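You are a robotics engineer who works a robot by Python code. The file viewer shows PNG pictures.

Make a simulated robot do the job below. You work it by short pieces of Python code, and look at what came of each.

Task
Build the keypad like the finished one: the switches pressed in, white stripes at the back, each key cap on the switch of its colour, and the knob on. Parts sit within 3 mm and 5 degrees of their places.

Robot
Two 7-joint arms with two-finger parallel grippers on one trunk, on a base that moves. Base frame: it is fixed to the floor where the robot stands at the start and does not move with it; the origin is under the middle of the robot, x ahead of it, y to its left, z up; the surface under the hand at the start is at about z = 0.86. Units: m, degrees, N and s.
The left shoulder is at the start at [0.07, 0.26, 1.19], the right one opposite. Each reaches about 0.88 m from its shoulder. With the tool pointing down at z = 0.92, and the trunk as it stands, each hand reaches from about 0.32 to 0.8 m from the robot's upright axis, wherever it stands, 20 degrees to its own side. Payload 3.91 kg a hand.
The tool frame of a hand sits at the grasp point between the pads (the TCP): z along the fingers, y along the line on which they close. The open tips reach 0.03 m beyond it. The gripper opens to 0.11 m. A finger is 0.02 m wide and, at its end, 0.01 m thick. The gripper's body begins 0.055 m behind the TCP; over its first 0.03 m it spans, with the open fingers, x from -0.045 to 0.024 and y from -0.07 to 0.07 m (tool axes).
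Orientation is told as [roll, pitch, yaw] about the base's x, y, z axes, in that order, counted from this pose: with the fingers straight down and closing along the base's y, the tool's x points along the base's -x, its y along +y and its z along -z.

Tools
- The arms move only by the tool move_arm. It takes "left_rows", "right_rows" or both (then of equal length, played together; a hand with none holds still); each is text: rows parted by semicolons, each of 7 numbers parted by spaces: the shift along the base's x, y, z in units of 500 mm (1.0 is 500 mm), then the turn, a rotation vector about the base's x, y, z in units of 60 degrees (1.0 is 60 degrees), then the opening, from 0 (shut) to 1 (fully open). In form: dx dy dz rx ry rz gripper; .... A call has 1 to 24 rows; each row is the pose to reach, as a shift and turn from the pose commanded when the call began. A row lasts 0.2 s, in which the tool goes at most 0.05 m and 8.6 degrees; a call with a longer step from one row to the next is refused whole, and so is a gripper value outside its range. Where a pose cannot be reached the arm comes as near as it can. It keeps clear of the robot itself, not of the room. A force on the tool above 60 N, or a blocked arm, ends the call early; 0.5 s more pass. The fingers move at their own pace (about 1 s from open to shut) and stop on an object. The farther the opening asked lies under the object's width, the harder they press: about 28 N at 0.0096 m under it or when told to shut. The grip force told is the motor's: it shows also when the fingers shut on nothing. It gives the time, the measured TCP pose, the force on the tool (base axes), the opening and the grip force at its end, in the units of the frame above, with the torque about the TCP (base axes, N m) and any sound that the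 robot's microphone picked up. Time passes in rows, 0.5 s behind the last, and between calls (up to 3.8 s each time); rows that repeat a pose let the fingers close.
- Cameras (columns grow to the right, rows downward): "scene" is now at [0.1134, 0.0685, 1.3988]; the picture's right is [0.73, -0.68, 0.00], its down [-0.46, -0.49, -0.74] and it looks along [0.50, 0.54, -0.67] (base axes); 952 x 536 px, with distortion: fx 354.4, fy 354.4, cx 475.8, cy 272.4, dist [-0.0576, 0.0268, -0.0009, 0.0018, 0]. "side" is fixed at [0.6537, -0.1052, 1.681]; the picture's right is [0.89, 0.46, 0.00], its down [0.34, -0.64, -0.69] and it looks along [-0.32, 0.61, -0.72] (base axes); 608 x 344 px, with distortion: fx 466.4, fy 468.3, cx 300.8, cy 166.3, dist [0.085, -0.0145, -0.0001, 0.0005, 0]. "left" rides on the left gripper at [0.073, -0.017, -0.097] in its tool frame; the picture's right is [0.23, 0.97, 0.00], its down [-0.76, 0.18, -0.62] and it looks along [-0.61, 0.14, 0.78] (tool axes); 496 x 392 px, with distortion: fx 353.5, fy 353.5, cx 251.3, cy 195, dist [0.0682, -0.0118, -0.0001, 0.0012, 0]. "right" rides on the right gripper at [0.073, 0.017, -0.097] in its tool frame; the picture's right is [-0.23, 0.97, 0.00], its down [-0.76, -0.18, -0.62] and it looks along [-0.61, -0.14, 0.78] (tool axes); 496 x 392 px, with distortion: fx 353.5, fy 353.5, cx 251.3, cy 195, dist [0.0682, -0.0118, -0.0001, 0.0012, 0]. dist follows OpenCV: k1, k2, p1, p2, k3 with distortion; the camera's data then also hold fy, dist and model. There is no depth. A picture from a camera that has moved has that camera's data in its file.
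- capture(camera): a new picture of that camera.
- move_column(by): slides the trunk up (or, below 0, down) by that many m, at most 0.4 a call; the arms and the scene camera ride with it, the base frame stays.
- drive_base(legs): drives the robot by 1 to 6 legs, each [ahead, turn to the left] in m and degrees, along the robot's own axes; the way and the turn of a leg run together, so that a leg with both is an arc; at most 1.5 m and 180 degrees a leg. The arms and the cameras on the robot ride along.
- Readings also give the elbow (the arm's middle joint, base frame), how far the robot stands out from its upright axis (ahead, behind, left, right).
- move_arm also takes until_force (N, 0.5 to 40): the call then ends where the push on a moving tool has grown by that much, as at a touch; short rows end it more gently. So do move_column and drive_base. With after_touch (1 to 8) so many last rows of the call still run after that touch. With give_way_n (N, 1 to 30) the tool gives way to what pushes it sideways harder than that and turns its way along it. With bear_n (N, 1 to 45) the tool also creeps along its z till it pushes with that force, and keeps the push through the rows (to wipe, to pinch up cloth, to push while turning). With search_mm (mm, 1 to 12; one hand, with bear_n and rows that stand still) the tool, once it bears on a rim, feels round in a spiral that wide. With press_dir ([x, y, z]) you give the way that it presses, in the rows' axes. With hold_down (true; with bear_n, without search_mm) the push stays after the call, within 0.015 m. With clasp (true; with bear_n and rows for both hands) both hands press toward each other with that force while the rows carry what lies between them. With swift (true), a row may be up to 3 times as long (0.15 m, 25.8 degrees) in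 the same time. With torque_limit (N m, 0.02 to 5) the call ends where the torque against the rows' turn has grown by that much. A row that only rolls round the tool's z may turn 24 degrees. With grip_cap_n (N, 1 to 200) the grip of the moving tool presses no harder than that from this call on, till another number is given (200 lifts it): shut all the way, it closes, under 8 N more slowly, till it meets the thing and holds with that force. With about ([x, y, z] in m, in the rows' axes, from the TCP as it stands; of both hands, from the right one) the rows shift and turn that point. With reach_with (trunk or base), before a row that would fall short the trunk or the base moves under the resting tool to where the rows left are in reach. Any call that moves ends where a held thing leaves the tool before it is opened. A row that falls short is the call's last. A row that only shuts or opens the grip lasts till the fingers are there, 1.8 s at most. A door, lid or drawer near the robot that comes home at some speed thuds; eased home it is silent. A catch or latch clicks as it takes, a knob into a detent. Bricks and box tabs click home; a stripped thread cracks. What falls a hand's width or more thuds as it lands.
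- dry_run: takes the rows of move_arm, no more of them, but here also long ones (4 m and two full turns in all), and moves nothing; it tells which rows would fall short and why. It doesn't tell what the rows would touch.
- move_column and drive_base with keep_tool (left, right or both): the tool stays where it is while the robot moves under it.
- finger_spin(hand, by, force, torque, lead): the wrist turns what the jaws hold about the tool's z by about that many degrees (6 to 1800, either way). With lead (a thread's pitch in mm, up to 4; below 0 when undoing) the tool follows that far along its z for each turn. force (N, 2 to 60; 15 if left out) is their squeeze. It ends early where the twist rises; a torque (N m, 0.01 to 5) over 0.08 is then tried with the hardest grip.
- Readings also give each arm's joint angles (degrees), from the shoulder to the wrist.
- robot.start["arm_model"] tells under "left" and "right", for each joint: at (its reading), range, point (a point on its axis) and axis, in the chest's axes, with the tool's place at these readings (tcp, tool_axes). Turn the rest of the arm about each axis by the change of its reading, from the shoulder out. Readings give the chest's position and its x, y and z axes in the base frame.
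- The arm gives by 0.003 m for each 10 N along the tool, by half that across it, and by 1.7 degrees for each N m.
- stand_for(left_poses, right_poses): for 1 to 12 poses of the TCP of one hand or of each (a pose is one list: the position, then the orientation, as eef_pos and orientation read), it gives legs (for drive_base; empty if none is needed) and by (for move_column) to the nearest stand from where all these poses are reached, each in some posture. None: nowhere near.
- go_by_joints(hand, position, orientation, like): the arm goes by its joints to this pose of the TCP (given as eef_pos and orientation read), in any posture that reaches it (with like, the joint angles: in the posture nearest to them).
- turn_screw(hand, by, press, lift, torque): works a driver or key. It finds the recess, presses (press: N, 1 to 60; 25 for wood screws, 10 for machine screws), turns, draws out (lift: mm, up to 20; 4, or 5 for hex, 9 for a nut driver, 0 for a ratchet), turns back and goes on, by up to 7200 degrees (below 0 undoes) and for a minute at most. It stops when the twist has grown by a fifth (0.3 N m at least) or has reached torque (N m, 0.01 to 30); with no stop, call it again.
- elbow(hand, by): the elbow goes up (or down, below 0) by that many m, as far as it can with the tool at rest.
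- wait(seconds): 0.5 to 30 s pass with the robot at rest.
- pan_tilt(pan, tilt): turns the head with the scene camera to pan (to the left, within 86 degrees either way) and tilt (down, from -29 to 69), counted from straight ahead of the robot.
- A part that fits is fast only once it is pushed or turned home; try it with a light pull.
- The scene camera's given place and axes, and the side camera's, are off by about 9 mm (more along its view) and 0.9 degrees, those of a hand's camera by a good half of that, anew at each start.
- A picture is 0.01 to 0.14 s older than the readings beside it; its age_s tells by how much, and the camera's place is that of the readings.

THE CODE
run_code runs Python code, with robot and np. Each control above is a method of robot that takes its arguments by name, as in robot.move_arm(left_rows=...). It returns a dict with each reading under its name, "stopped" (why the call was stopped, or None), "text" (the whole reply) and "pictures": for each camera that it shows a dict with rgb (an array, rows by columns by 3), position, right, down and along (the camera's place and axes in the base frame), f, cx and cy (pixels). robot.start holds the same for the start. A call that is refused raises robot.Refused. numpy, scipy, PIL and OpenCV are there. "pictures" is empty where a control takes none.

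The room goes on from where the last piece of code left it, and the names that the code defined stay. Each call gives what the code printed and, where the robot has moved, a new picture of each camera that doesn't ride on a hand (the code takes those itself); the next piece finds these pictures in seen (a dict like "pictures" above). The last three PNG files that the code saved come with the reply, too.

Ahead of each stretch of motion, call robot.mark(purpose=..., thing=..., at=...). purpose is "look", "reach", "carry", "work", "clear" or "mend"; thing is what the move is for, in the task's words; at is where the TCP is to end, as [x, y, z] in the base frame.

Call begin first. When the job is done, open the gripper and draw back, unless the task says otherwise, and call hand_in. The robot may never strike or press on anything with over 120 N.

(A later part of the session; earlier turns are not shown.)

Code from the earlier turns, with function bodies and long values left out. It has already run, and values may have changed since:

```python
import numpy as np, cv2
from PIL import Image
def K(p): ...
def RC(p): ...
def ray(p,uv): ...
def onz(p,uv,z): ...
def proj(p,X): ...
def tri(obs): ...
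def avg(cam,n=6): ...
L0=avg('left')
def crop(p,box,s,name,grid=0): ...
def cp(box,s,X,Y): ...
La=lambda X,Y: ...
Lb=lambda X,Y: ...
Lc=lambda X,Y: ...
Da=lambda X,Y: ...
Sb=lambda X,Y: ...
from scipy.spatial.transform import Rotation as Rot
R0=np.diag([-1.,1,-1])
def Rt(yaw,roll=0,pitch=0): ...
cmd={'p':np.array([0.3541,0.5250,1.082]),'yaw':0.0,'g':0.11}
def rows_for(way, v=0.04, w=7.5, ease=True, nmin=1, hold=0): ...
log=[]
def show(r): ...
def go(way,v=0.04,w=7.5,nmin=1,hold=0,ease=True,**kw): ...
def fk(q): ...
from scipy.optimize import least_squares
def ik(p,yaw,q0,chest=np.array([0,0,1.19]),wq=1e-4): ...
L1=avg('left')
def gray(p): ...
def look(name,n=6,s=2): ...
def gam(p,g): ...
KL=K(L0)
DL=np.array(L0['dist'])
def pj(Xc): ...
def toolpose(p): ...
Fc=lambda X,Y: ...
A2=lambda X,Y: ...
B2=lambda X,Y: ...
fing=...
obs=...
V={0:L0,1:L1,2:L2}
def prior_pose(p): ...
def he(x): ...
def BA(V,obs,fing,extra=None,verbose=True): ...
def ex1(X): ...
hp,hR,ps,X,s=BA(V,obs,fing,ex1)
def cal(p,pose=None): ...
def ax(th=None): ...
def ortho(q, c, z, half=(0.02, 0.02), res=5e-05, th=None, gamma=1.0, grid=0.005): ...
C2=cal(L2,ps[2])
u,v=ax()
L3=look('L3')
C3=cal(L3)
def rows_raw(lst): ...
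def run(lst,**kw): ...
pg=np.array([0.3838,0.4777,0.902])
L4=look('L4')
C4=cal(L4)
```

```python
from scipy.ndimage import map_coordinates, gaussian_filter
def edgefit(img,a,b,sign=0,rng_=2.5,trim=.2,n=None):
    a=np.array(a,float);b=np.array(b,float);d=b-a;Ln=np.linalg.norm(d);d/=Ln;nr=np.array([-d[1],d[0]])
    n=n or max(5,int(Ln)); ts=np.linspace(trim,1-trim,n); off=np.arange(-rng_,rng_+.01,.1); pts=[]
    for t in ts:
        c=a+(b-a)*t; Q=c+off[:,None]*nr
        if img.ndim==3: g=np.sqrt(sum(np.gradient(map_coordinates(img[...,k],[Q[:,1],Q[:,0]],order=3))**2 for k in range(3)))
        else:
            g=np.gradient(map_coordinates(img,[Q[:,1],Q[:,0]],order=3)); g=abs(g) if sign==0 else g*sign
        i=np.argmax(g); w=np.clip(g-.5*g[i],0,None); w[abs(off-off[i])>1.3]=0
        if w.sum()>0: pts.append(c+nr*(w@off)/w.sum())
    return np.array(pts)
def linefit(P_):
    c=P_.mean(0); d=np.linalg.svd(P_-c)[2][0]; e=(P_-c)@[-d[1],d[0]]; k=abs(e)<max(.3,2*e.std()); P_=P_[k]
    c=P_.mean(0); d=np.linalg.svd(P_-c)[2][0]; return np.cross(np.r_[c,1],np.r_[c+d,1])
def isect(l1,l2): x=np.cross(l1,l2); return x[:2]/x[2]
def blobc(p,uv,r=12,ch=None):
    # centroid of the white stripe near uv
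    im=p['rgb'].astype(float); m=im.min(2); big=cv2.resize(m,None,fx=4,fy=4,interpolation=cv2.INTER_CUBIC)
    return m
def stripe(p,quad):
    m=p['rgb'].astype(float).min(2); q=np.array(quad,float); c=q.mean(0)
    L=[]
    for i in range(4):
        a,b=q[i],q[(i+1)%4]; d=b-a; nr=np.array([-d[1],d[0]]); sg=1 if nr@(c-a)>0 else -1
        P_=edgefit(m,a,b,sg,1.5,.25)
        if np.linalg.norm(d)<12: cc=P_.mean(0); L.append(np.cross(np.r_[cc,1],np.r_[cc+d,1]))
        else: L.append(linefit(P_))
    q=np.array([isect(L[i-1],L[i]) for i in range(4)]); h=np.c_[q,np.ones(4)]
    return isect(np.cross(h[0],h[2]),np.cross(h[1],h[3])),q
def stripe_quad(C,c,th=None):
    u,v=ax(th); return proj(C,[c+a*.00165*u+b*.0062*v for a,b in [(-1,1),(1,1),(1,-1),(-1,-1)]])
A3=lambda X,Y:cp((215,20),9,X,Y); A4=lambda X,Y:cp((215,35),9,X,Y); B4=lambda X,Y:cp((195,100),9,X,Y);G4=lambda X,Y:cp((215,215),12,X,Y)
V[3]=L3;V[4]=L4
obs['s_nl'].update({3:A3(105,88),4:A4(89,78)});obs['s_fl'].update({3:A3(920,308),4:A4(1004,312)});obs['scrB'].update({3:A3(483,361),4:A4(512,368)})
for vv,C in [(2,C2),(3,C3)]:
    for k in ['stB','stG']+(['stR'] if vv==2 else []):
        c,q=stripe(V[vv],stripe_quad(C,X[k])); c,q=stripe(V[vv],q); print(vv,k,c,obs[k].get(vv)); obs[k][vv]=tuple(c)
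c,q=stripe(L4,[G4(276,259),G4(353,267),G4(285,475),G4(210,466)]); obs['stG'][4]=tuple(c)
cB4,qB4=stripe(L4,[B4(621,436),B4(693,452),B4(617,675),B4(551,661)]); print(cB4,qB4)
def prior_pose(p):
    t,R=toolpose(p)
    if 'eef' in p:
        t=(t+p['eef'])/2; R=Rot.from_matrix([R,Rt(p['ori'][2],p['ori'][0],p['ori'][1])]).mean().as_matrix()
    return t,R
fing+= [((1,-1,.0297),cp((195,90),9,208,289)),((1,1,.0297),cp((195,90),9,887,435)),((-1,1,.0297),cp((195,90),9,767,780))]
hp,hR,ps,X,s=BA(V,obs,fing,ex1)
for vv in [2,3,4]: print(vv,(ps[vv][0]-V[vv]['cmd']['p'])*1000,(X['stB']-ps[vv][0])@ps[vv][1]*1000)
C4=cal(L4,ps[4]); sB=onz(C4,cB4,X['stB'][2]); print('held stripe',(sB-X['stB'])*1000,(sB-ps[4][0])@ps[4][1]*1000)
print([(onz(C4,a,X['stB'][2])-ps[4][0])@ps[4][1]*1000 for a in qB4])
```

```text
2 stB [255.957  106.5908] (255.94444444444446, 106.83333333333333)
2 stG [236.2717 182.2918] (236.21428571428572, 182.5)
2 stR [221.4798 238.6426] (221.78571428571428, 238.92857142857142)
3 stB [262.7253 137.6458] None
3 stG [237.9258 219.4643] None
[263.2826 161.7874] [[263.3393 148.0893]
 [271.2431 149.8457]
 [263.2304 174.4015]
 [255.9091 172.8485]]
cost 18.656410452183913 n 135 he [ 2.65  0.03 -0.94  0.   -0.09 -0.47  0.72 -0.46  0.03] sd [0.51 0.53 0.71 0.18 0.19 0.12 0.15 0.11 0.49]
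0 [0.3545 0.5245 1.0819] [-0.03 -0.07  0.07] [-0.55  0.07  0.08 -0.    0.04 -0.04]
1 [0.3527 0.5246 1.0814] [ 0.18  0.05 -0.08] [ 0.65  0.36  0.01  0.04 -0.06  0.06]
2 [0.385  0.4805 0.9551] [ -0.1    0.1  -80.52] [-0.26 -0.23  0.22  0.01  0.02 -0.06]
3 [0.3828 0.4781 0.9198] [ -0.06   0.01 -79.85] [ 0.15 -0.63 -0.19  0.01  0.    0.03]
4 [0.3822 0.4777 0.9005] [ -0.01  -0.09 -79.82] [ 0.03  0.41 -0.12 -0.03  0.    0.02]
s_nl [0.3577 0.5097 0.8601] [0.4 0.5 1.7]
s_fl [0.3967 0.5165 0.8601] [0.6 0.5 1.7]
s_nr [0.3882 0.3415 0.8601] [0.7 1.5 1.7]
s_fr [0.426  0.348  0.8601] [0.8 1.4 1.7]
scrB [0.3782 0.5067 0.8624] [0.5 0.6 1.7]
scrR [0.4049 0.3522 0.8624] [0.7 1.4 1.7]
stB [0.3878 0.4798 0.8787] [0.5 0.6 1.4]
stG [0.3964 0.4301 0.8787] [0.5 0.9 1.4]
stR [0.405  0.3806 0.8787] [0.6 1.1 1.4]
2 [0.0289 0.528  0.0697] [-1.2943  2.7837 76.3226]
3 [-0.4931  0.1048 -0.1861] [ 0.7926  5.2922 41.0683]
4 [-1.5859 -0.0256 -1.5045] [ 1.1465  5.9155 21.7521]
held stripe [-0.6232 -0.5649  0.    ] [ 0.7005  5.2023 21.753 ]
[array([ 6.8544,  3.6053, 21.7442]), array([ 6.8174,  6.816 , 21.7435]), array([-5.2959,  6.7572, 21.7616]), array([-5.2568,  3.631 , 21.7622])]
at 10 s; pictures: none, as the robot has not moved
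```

```python
C0=cal(L0,ps[0]);C1=cal(L1,ps[1])
for z in [.880]:
    H=[onz(C0,Lb(*a),z) for a in [(662,514),(817,521),(973,528)]]; print(H,np.linalg.norm(H[2]-H[0])/2)
    kp=[onz(C0,Lb(*a),z) for a in [(259,244),(1254,295),(177,706)]]; d=kp[1]-kp[0]; print(kp,np.degrees(np.arctan2(-d[0],d[1])),np.linalg.norm(d),np.linalg.norm(kp[2]-kp[0]))
print('shaft',onz(C0,Lb(413,540),.892))
Image.fromarray(ortho(C0,H[1]-0.015*v,.880,half=(.035,.065),res=1.25e-4,gamma=.7)).save('b.png')
robot.mark(purpose='carry',thing='blue switch',at=[*H[0][:2],0.908])
p0=cmd['p'].copy(); t=np.r_[H[0][:2],0.945]
r=go([(p0+[0,0,.018],-80,0),(p0+[0,.03,.044],-80,0),(t,-80.1,0)],v=0.03)
L5=look('L5'); C5=cal(L5,prior_pose(L5))
Image.fromarray(ortho(C5,H[1]-0.015*v,.880,half=(.035,.065),res=1.25e-4,gamma=.7)).save('c.png')
```

```text
[array([0.3755, 0.6383, 0.88  ]), array([0.3721, 0.6572, 0.88  ]), array([0.3687, 0.676 , 0.88  ])] 0.019168383397319643
[array([0.3563, 0.5785, 0.88  ]), array([0.3365, 0.6921, 0.88  ]), array([0.4139, 0.5886, 0.88  ])] 9.884140509938868 0.11531796187303103 0.05845291281809353
shaft [0.3813 0.6057 0.892 ]
t 11.6 stop None pos [0.3753, 0.6384, 0.9447] ori [0.1, 0.3, -79.9] F [0.7, -0.6, 1.0] T [0.01, -0.01, 0.02] w 0.0146 gf 28.5 j [42.4, 123.2, -79.7, 101.0, -54.3, 17.4, 17.9]
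L5 cam [0.3475 0.7059 1.0404] [ 0.2472 -0.5673 -0.7855]
at 12 s; pictures: scene, side, b.png, a.png, c.png
```

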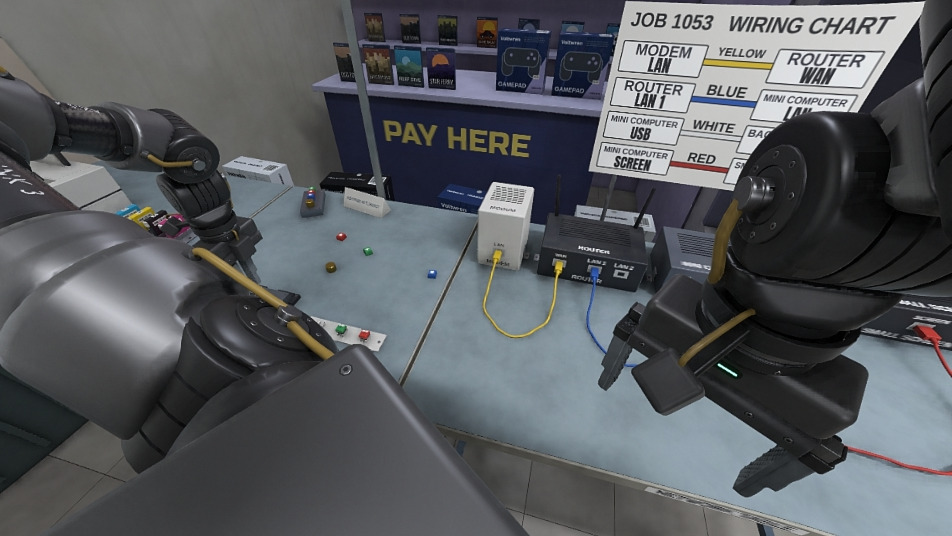

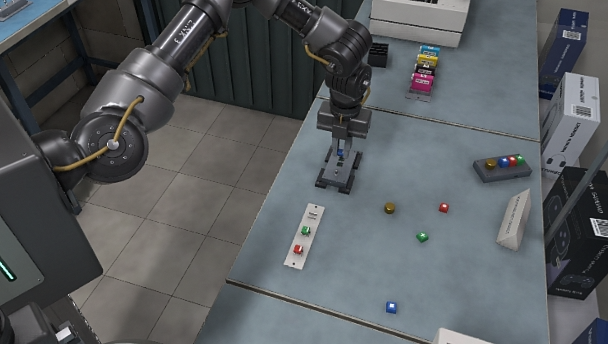

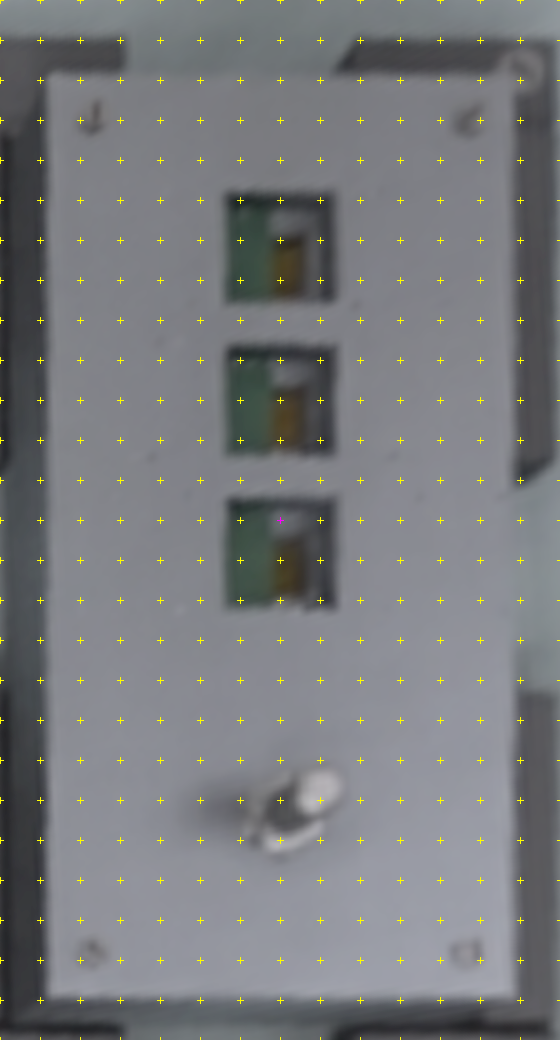

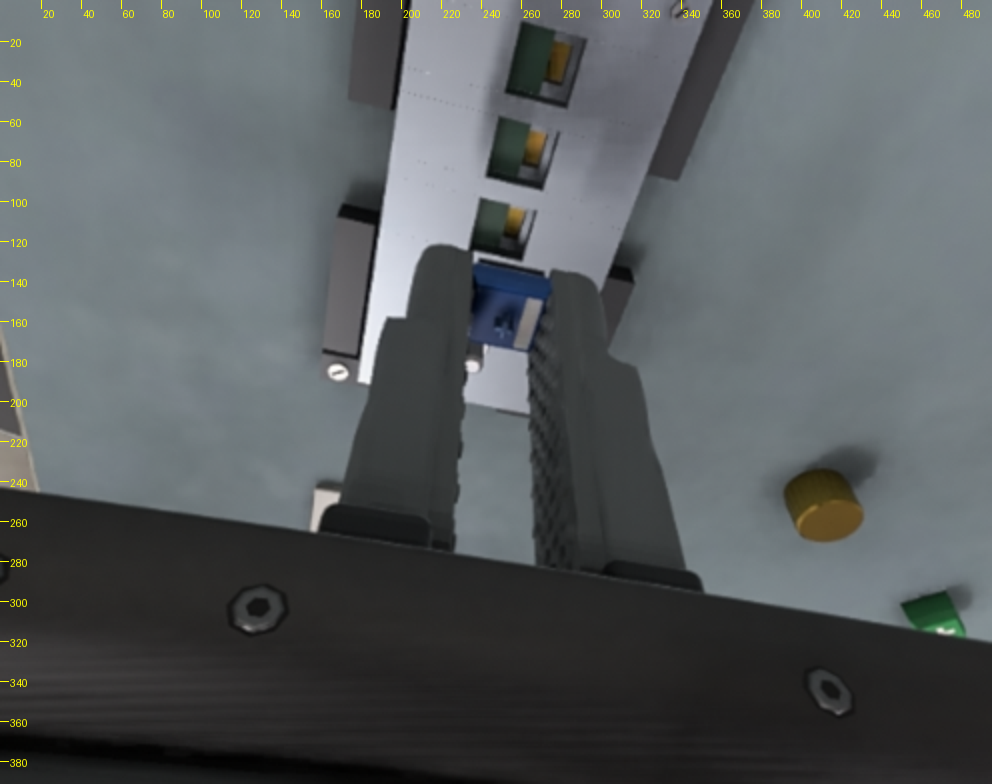

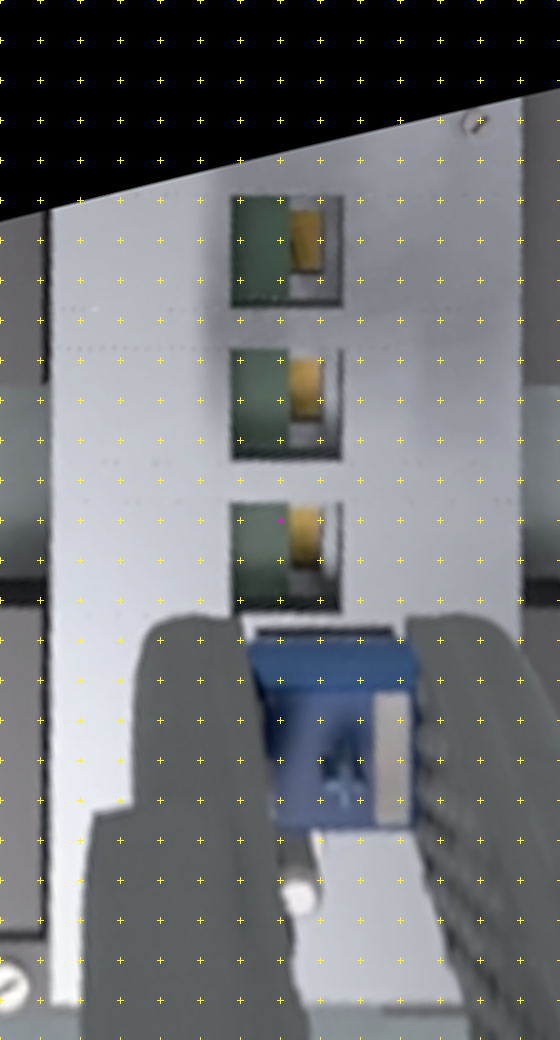

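```python
def holefit(p,C,c,z,a=.0140,th=None,sides=(0,1,2,3)):
    u,v=ax(th); c=np.r_[c[:2],z]; q=proj(C,[c+a/2*(i*u+j*v) for i,j in [(-1,1),(1,1),(1,-1),(-1,-1)]])
    m=p['rgb'].astype(float).mean(2)
    for it in range(2):
        cc=q.mean(0);L=[]
        for i in range(4):
            A,B=q[i],q[(i+1)%4]; d=B-A; nr=np.array([-d[1],d[0]]); sg=-1 if nr@(cc-A)>0 else 1
            L.append(linefit(edgefit(m,A,B,sg,2.5 if it==0 else 1.5,.15)))
        q=np.array([isect(L[i-1],L[i]) for i in range(4)])
    h=np.c_[q,np.ones(4)]; return isect(np.cross(h[0],h[2]),np.cross(h[1],h[3])),q
V[5]=L5
for i in range(3):
    obs['h%d'%i]={}
    for vv,C,off in [(0,C0,0),(1,C1,0),(5,C5,.0008*u-.0005*v)]:
        c,q=holefit(V[vv],C,H[i]+off,.880); obs['h%d'%i][vv]=tuple(c)
        W=np.array([onz(C,a,.880) for a in q]); print(i,vv,onz(C,c,.88),np.linalg.norm(W-np.roll(W,1,0),axis=1)*1000)
def ex2(X): return np.r_[ex1(X),(X['h0'][2]-X['h1'][2])/1e-4,(X['h0'][2]-X['h2'][2])/1e-4]
hp,hR,ps,X,s=BA(V,obs,fing,ex2)
print('pitch',np.linalg.norm(X['h2']-X['h0'])/2, 'th',np.degrees(np.arctan2(-(X['h2']-X['h0'])[0],(X['h2']-X['h0'])[1])))
C4=cal(L4,ps[4]); sB=onz(C4,cB4,X['stB'][2]); print('held stripe',(sB-ps[4][0])@ps[4][1]*1000)
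c5,q5=stripe(L5,qB4); print(cB4,c5)
print('hole in tool',(X['h0']-ps[5][0])@ps[5][1]*1000)
crop(gam(L5,.8),(220,90,290,190),12,'a.png',10)
```

```text
0 0 [0.3754 0.6385 0.88  ] [13.6459 13.7794 13.8168 14.271 ]
0 1 [0.376  0.6383 0.88  ] [14.0894 14.3799 13.8779 13.45  ]
0 5 [0.3766 0.6376 0.88  ] [14.3083 14.3952 13.0242 13.9257]
1 0 [0.3722 0.657  0.88  ] [13.8899 14.1904 13.7819 13.611 ]
1 1 [0.3727 0.6574 0.88  ] [13.9867 13.9197 13.6709 14.0073]
1 5 [0.3738 0.6564 0.88  ] [14.8717 14.6196 12.069  14.0565]
2 0 [0.3689 0.6761 0.88  ] [13.8431 13.5464 13.7544 14.064 ]
2 1 [0.3694 0.676  0.88  ] [13.6651 14.3875 13.8606 13.7683]
2 5 [0.3697 0.6755 0.88  ] [14.0859 14.1993 14.2699 14.164 ]
cost 22.188545326554635 n 161 he [ 2.73  0.09 -0.85 -0.04 -0.12 -0.43  0.71 -0.45  0.02] sd [0.51 0.5  0.71 0.18 0.17 0.11 0.15 0.11 0.49]
0 [0.3547 0.5244 1.0819] [-0.01 -0.08  0.02] [-0.37  0.05  0.1   0.02  0.03 -0.09]
1 [0.3527 0.5247 1.0815] [ 0.18  0.05 -0.05] [ 0.64  0.39  0.09  0.04 -0.07  0.08]
2 [0.3852 0.4805 0.9551] [ -0.1    0.1  -80.52] [-0.13 -0.22  0.25  0.02  0.01 -0.06]
3 [0.383  0.4781 0.9199] [ -0.05   0.01 -79.85] [ 0.29 -0.63 -0.13  0.01  0.    0.03]
4 [0.3824 0.4777 0.9006] [ -0.01  -0.09 -79.83] [ 0.18  0.38 -0.04 -0.03 -0.    0.02]
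5 [0.3756 0.638  0.9436] [  0.1    0.3  -79.91] [-0.62 -0.   -0.27  0.    0.02 -0.01]
s_nl [0.3579 0.5098 0.8604] [0.4 0.5 1.7]
s_fl [0.3969 0.5165 0.8604] [0.6 0.5 1.7]
s_nr [0.3882 0.3417 0.8604] [0.8 1.5 1.7]
s_fr [0.4259 0.3482 0.8604] [0.8 1.4 1.7]
scrB [0.3784 0.5067 0.8627] [0.5 0.5 1.7]
scrR [0.4048 0.3524 0.8627] [0.7 1.4 1.7]
stB [0.388  0.4799 0.8789] [0.5 0.6 1.4]
stG [0.3964 0.4302 0.8789] [0.5 0.8 1.4]
stR [0.405  0.3807 0.8789] [0.6 1.1 1.4]
h0 [0.3758 0.6381 0.8809] [0.6 0.6 1.3]
h1 [0.3728 0.6568 0.8809] [0.6 0.6 1.3]
h2 [0.3691 0.6757 0.8809] [0.6 0.6 1.3]
pitch 0.019111367878935276 th 10.070351408326692
held stripe [ 0.7813  5.1766 21.6321]
[263.2826 161.7874] [263.4092 161.5999]
hole in tool [-0.2545  0.0584 62.742 ]
at 12 s; pictures: a.png
```

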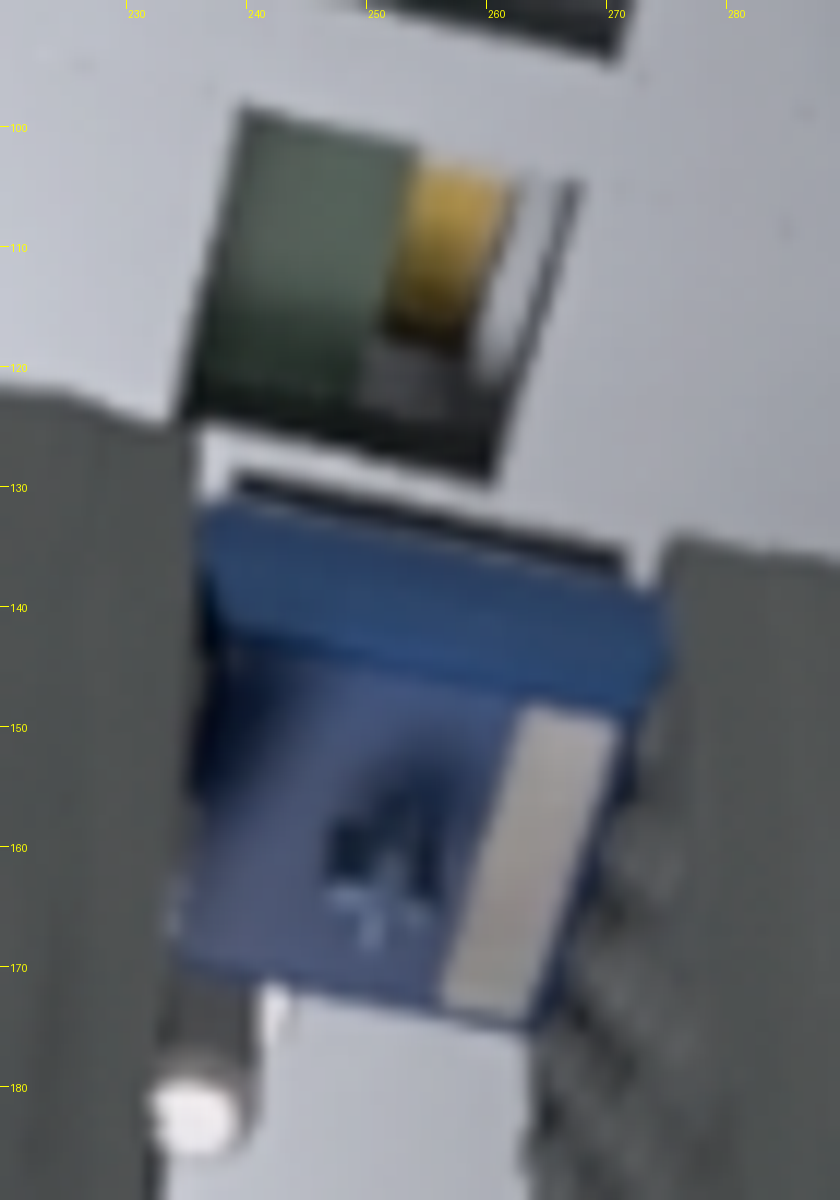

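```python
def backtool(uv,z):
    n=cv2.undistortPoints(np.array([[uv]],float),KL,DL)[0,0]; d=hR@np.r_[n,1]; return hp+d*(z-hp[2])/d[2]
def ptool(Pt): return pj((np.atleast_2d(Pt)-hp)@hR)
E5=lambda X,Y:cp((220,90),12,X,Y)
for nm,a,z in [('lowL',E5(233,467),.0332),('lowR',E5(629,550),.0332),('flL',E5(199,500),.0282),('flR',E5(655,590),.0282),('stem',E5(372,905),.018),('farL',E5(172,965),.0216),('farR',E5(545,1033),.0216)]:
    print(nm,backtool(a,z)*1000)
# keypad model in its own frame: origin hole 0, u back, v left (mm)
PIT=19.05
def kp_edges(holes=(0,1,2),a=14.0):
    E=[]
    for i in holes:
        c=i*PIT;h=a/2
        E+=[((-h,c-h+1),(-h,c+h-1),(1,0)),((h,c-h+1),(h,c+h-1),(-1,0)),((-h+1,c+h),(-.5,c+h),(0,-1)),((-h+1,c-h),(h-1,c-h),(0,1))]
    return E
def kp2w(par,ab,z=0):
    u,v=ax(par[3]); ab=np.atleast_2d(ab); return par[:3]+(ab[:,:1]*u+ab[:,1:2]*v+np.array([0,0,z]))*1e-3
def kpfit(C,par,E,fixz=False,mask=None,rr=(2.0,1.2,1.0)):
    m=C['rgb'].astype(float).mean(2); par=np.array(par,float); da=0
    for rg in rr:
        data=[]
        for A,B,N in E:
            A=np.array(A,float);B=np.array(B,float);N=np.array(N,float)
            a,b=proj(C,kp2w(par,[A,B])); ins=proj(C,kp2w(par,[A+N]))[0]; d=b-a; nr=np.array([-d[1],d[0]]); sg=-1 if nr@(ins-a)>0 else 1
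            for q in edgefit(m,a,b,sg,rg,0.0):
                if 2<q[0]<493 and 2<q[1]<389 and (mask is None or mask(q)): data.append((*ray(C,q)[1],*A,*N))
        D=np.array(data);o=C['position']
        def f(x):
            pz=par[2]+(0 if fixz else x[2]*1e-3); W=o+D[:,:3]*((pz-o[2])/D[:,2:3]); u,v=ax(par[3]+x[3]); w=(W-par[:3])*1e3-np.r_[x[:2],0]
            return np.r_[((np.c_[w@u,w@v]-D[:,3:5])*D[:,5:7]).sum(1)+x[4],x[2]*1e-3,x[4]*.3]
        s=least_squares(f,np.zeros(5),loss='cauchy',f_scale=.1); x=s.x
        par=par+[x[0]*1e-3,x[1]*1e-3,0 if fixz else x[2]*1e-3,x[3]]
    print('kpfit',par,'grow',x[4].round(2),'n',len(D),'mad',np.median(abs(s.fun)).round(3)); return par
C5=cal(L5,ps[5])
par5=kpfit(C5,np.r_[X['h0'],10.],kp_edges()); par5f=kpfit(C5,np.r_[X['h0'],10.],kp_edges(),fixz=True)
for pr in (par5,par5f): print((pr[:3]-ps[5][0])@ps[5][1]*1000, pr[:3]-ps[5][0])
for vv in (0,1): kpfit(cal(V[vv],ps[vv]),np.r_[X['h0'],10.],kp_edges(),fixz=True)
Image.fromarray(ortho(C5,kp2w(par5,[0,19.05])[0],par5[2],half=(.035,.035),res=6e-5,th=par5[3],gamma=.8,grid=.007)).save('a.png')
```

```text
lowL [ 6.9169 -6.5553 33.2   ]
lowR [ 7.0317  7.4874 33.2   ]
flL [ 8.092  -7.7904 28.2   ]
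flR [ 8.402  7.812 28.2  ]
stem [ 0.4663  0.0064 18.    ]
farL [-5.8642 -5.5222 21.6   ]
farR [-5.5961  7.5451 21.6   ]
kpfit [0.3755 0.6381 0.8803 9.7205] grow 0.05 n 268 mad 0.036
kpfit [0.3754 0.6382 0.8809 9.7212] grow 0.02 n 270 mad 0.042
[-0.206  -0.1798 63.2829] [-0.0001  0.0001 -0.0633]
[-0.0328 -0.2363 62.7427] [-0.0002  0.0003 -0.0627]
kpfit [0.3757 0.638  0.8809 9.7941] grow -0.07 n 140 mad 0.088
kpfit [0.3758 0.6382 0.8809 9.8372] grow -0.04 n 139 mad 0.069
at 12 s; pictures: a.png
```

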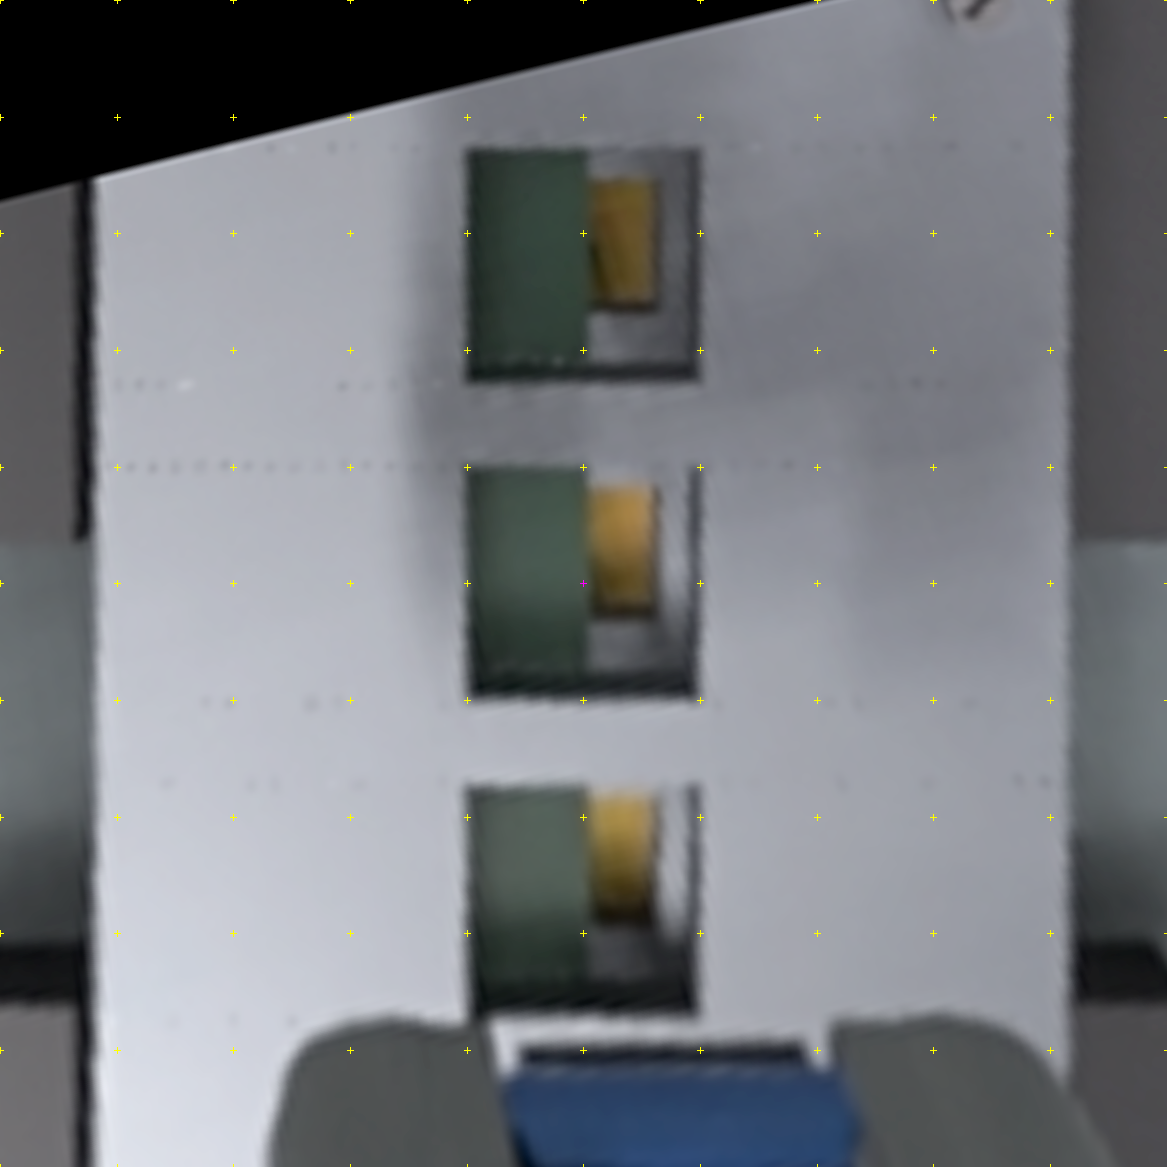

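```python
TH=9.75;u,v=ax(); KP=np.r_[0.3755,0.6381,0.8805,9.75]
t=cmd['p']+[-.0002,-.0005,0]; t[2]=0.9185
r=go([(t,-80.35,0)],v=0.012,nmin=3)
def rel(name,hole,holes,off=(0,0,.033),guess=None,E=None):
    p=look(name); pose=prior_pose(p); C=cal(p,pose)
    par=kpfit(C,KP if guess is None else guess,E or kp_edges(holes),rr=(3.5,2,1.2,1.))
    par2=kpfit(C,np.r_[par[:2],KP[2],par[3]],E or kp_edges(holes),fixz=True)
    e=Rot.from_matrix(pose[1]@R0.T).as_euler('xyz',degrees=True)
    for pr in (par,par2):
        d=kp2w(pr,[0,hole*PIT])[0]-(pose[0]+pose[1]@np.array(off)); print('hole - part (mm) xyz',d*1000,'u,v',d@u*1000,d@v*1000,'dyaw',pr[3]-90-e[2])
    print('pose',pose[0],e)
    Image.fromarray(ortho(C,kp2w(par,[0,19.05])[0],par[2],half=(.035,.045),res=8e-5,th=par[3],gamma=.8,grid=.007)).save('b.png')
    return C,par,par2
C6,par6,_=rel('L6',0,(1,2),(.0006,.0003,.033))
crop(gam(C6,.8),(220,90,290,190),12,'c.png',10)
```

```text
t 12.9 stop None pos [0.3772, 0.6374, 0.9192] ori [0.2, 0.3, -80.3] F [0.7, -0.8, 0.5] T [0.01, 0.0, 0.01] w 0.0146 gf 27.9 j [43.6, 121.0, -83.6, 100.4, -51.5, 15.2, 17.8]
L6 cam [0.3465 0.7069 1.0145] [ 0.2434 -0.5692 -0.7854]
kpfit [0.3763 0.6385 0.8808 9.7605] grow 0.04 n 214 mad 0.025
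kpfit [0.3764 0.6384 0.8805 9.7611] grow 0.05 n 214 mad 0.028
hole - part (mm) xyz [-0.438  -0.2276 -4.4222] u,v -0.47021367435600486 -0.15018587853620377 dyaw 0.0968453429353815
hole - part (mm) xyz [-0.3872 -0.314  -4.6997] u,v -0.4347537936034842 -0.243889792356391 dyaw 0.09751494147047879
pose [0.3765 0.6379 0.9182] [  0.2018   0.2962 -80.3364]
at 13 s; pictures: scene, side, a.png, b.png, c.png
```

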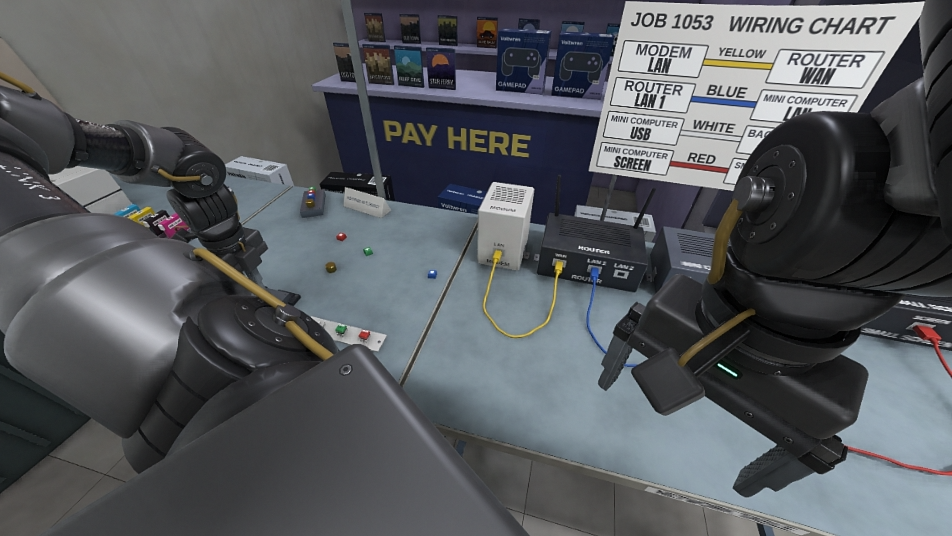

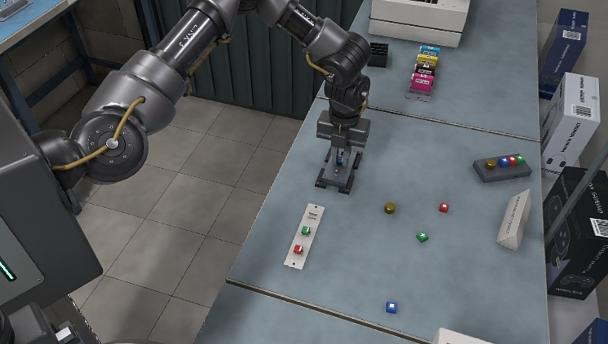

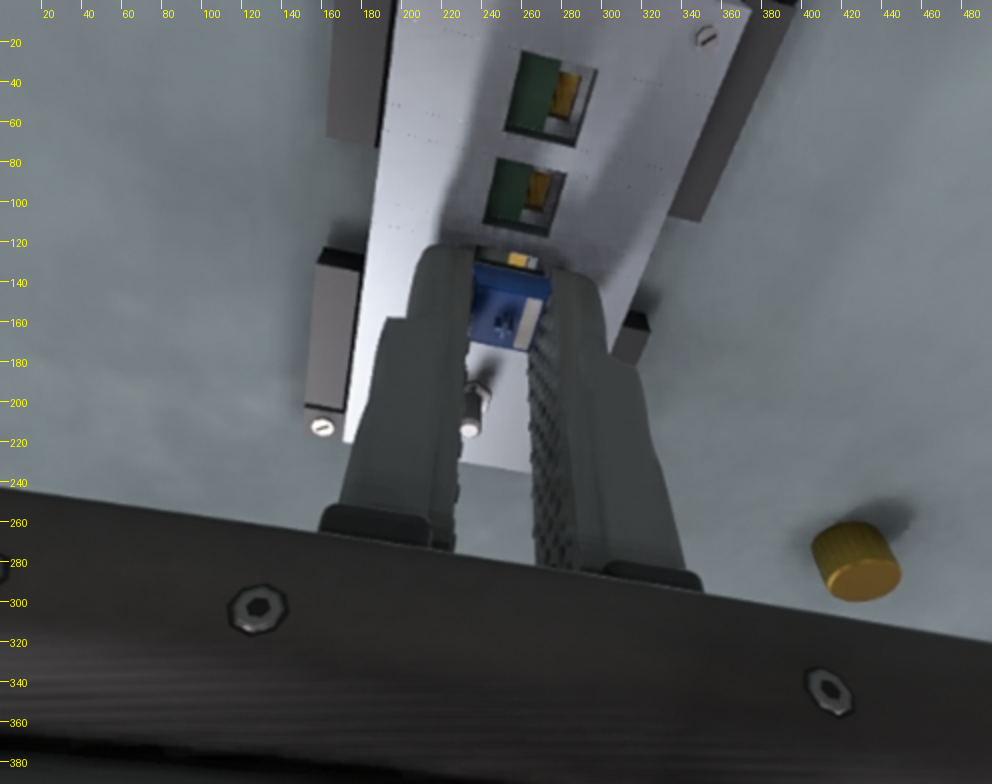

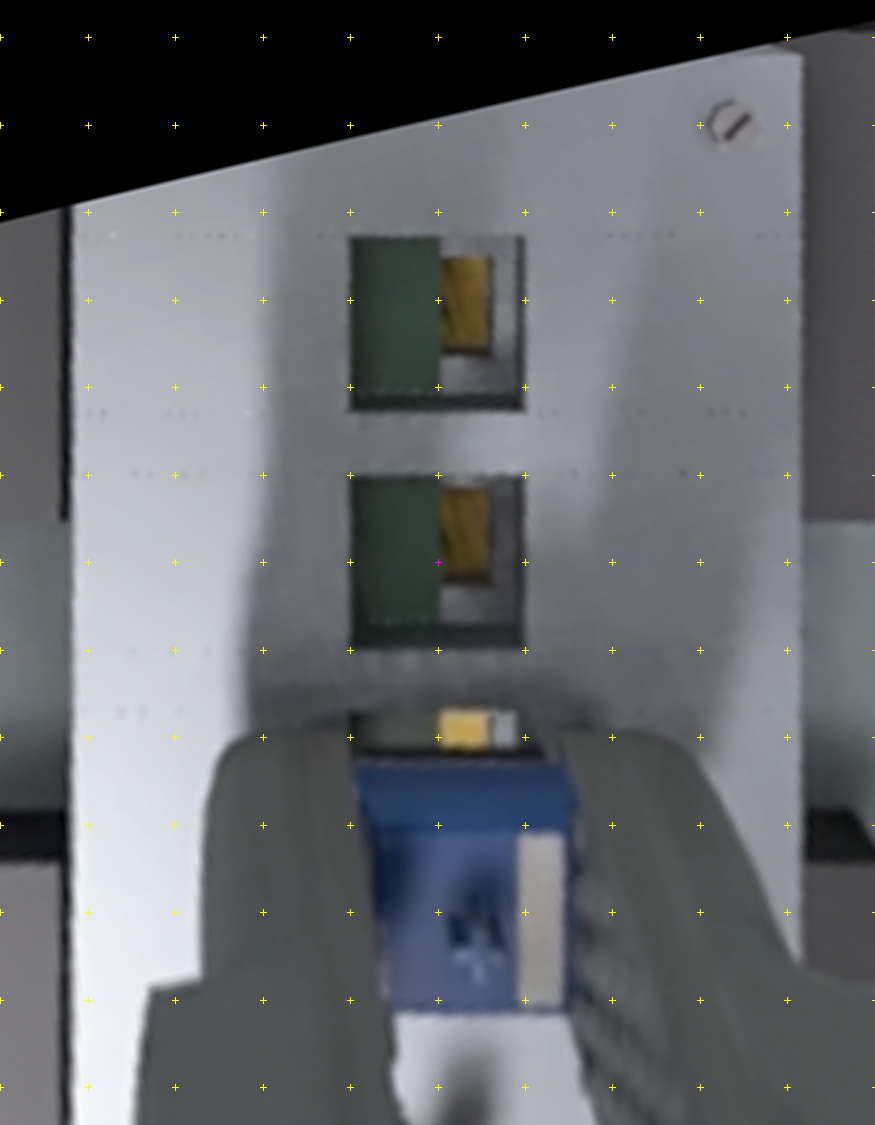

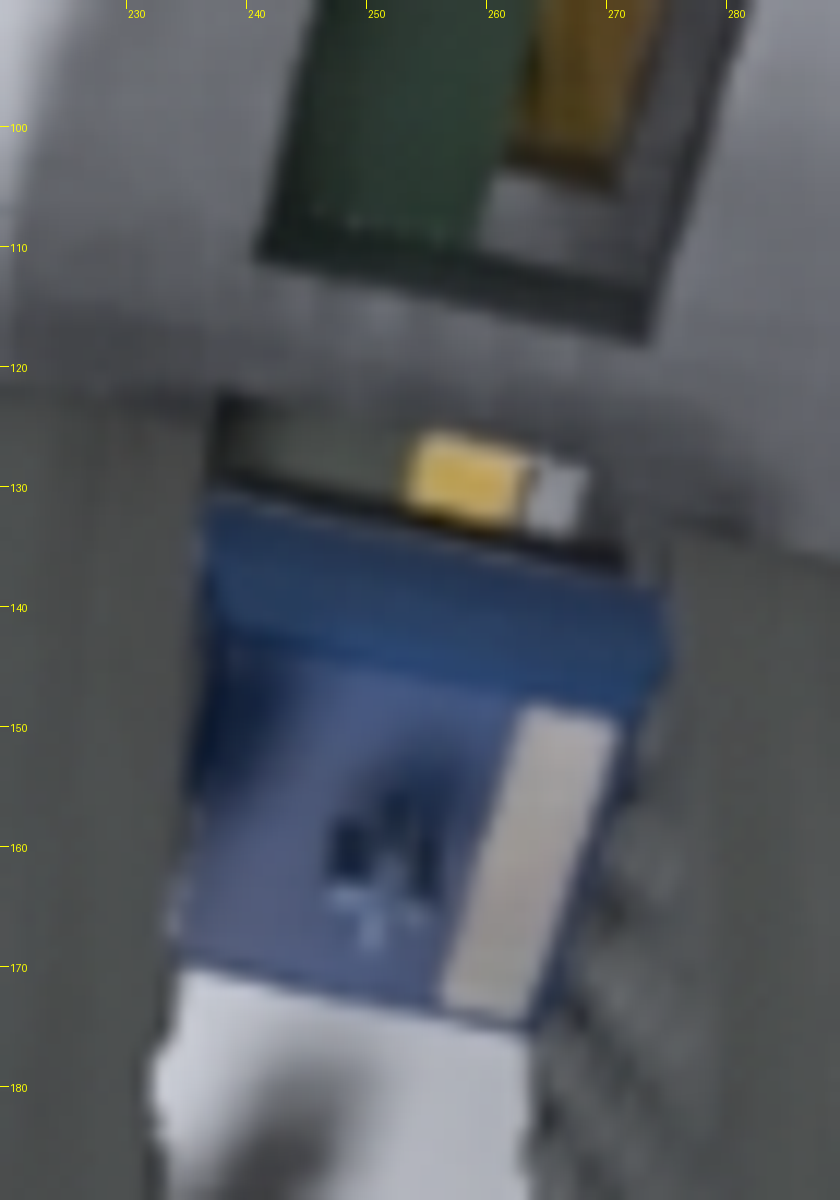

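```python
robot.mark(purpose='work',thing='press the blue switch in',at=[0.3755,0.638,0.909])
p0=cmd['p']+[-.0004,-.00025,0]
r=run([(p0-[0,0,d*1e-3],-80.3,0) for d in [1.5,3,4.5,6,7.5,9,10.5,12]],until_force=6)
C7,par7,_=rel('L7',0,(1,2),(.0006,.0003,.033))
crop(gam(C7,.7),(220,90,290,190),12,'c.png',10)
```

```text
t 14.9 stop stopped in row 8 (left hand): the force on the tool changed by as much as was asked; the commanded pose now lies on the row's line, as far along as the tool got pos [0.375, 0.6379, 0.9133] ori [0.1, 0.5, -80.3] F [-0.1, 0.0, 1.8] T [-0.01, 0.01, 0.0] w 0.0146 gf 28.1 j [43.8, 120.6, -84.7, 100.4, -50.7, 14.7, 17.9]
   > left joints allow a turn about the tool's z of: [210.0, -160.0]
   > stopped in row 8 (left hand): the force on the tool changed by as much as was asked; the commanded pose now lies on the row's line, as far along as the tool got
L7 cam [0.3447 0.7053 1.0098] [ 0.243  -0.5684 -0.786 ]
kpfit [0.3753 0.6379 0.8815 9.7154] grow 0.04 n 220 mad 0.028
kpfit [0.3755 0.6376 0.8805 9.702 ] grow 0.09 n 218 mad 0.034
hole - part (mm) xyz [ 0.5914 -0.3864  1.6276] u,v 0.5174397674320989 -0.4809409328082901 dyaw 0.06996869732702748
hole - part (mm) xyz [ 0.777  -0.6979  0.6386] u,v 0.6475456215914883 -0.819372701297515 dyaw 0.05651216369012957
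pose [0.3744 0.6374 0.9129] [  0.1555   0.4286 -80.3546]
at 15 s; pictures: scene, side, a.png, b.png, c.png
```

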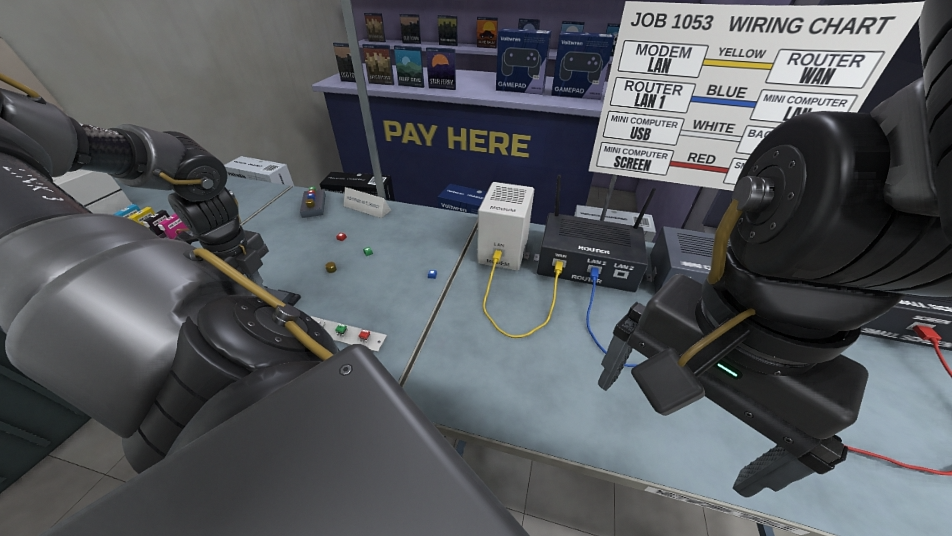

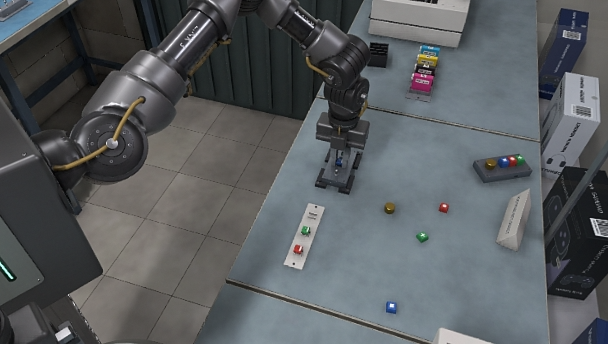

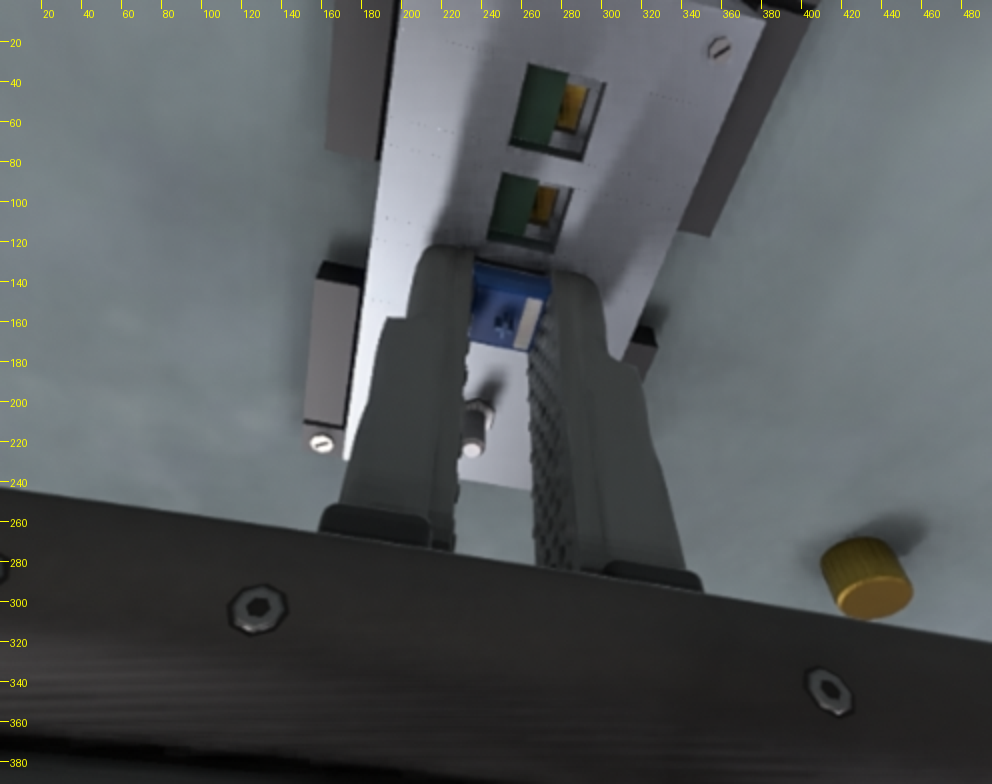

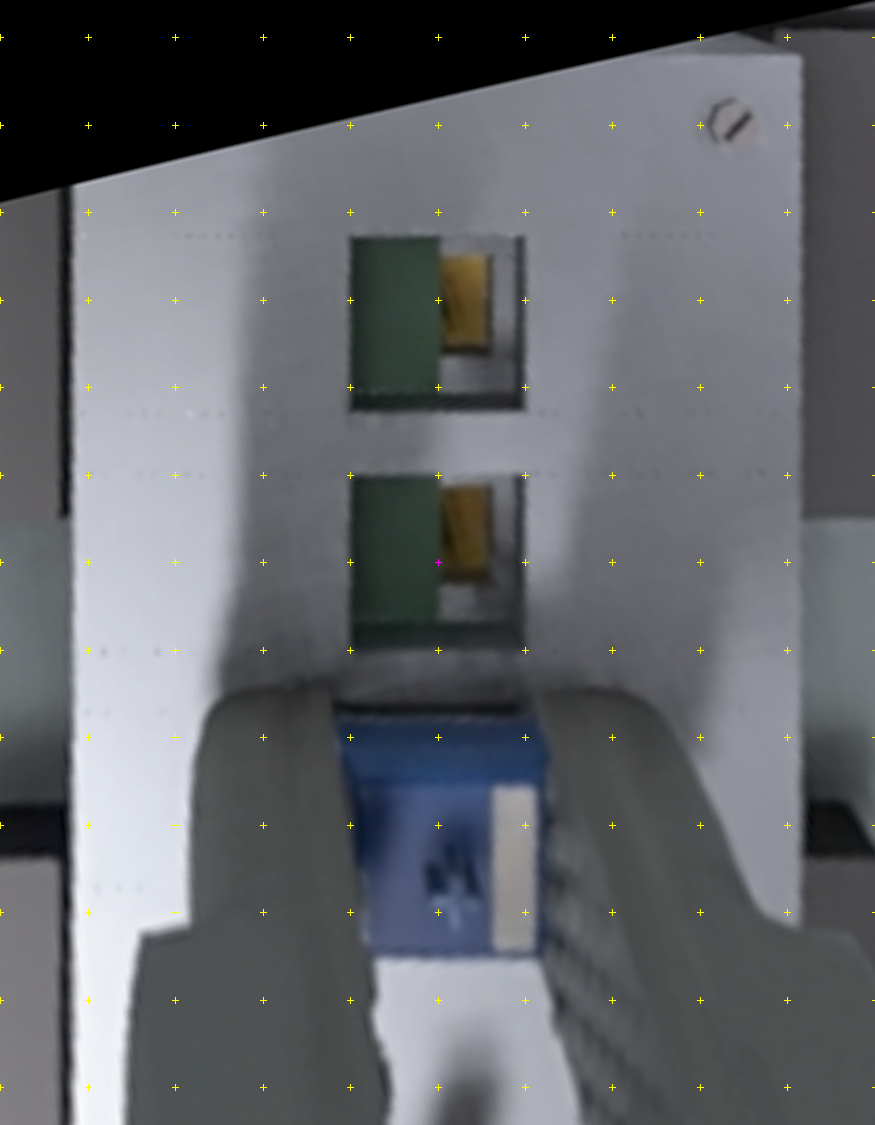

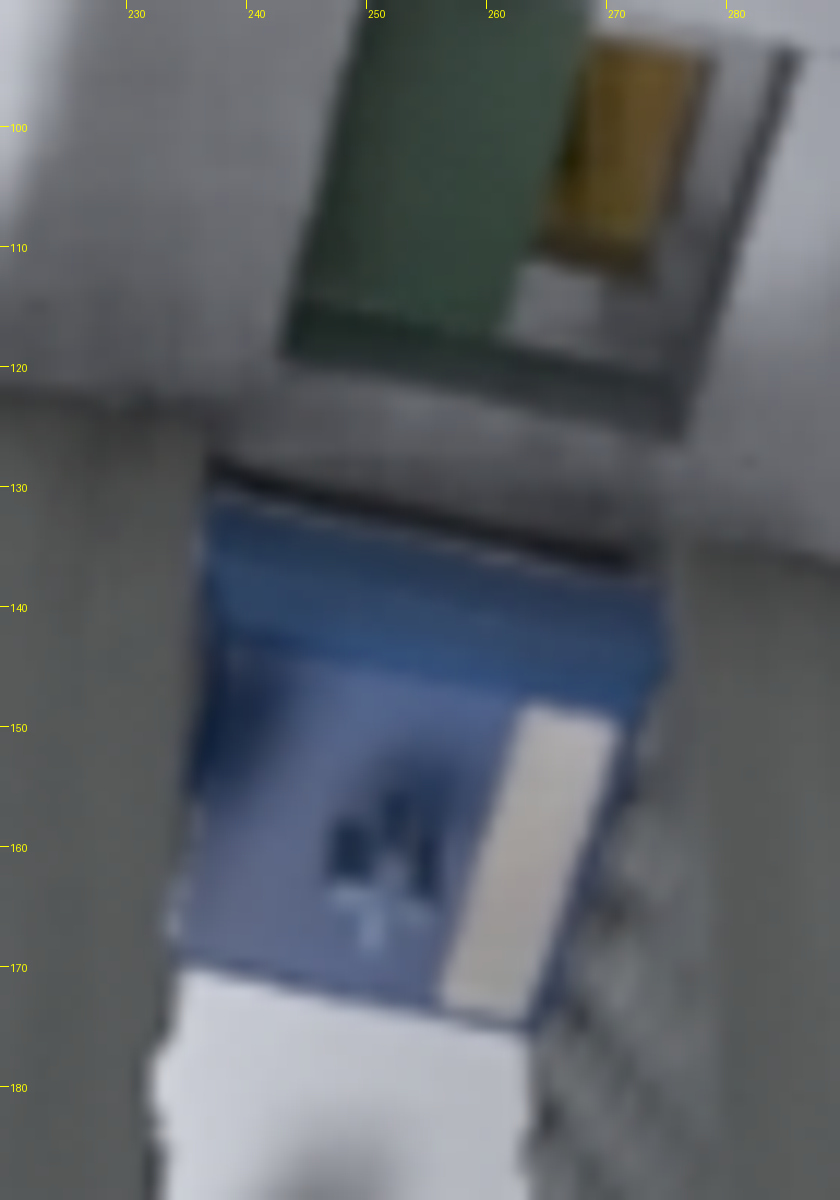

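```python
cmd['p']=np.r_[cmd['p'][:2],0.9133]
r=run([(cmd['p'],-80.3,0)]*3,bear_n=20,search_mm=2)
C8,par8,_=rel('L8',0,(1,2),(.0006,.0003,.033))
crop(gam(C8,.7),(220,90,290,190),12,'c.png',10)
print(stripe(C8,qB4)[0],cB4)
```

```text
t 31.7 stop None pos [0.3726, 0.64, 0.9122] ori [0.3, 0.2, -80.6] F [3.4, -2.3, 8.0] T [-0.08, -0.07, 0.04] w 0.0146 gf 27.7 j [42.4, 121.0, -85.4, 100.2, -48.5, 15.5, 17.6]
   > left_mean force: [0.64, -0.25, 7.76]
   > left joints allow a turn about the tool's z of: [210.0, -160.0]
   > the left tool went since the first touch: [-0.0024, 0.0019, 0.0]
L8 cam [0.3428 0.7085 1.0085] [ 0.2427 -0.5701 -0.7849]
kpfit [0.3753 0.639  0.8804 9.6343] grow 0.04 n 216 mad 0.026
kpfit [0.3753 0.639  0.8805 9.6326] grow 0.03 n 216 mad 0.027
hole - part (mm) xyz [ 2.6975 -1.7475  1.6404] u,v 2.362625118990417 -2.1790691485695177 dyaw 0.20917774883969287
hole - part (mm) xyz [ 2.6684 -1.7041  1.7739] u,v 2.341230018416179 -2.1313569080621404 dyaw 0.2075173781509534
pose [0.3723 0.6399 0.9117] [  0.2896   0.2343 -80.5749]
[263.3388 161.8644] [263.2826 161.7874]
at 32 s; pictures: scene, side, a.png, b.png, c.png
```

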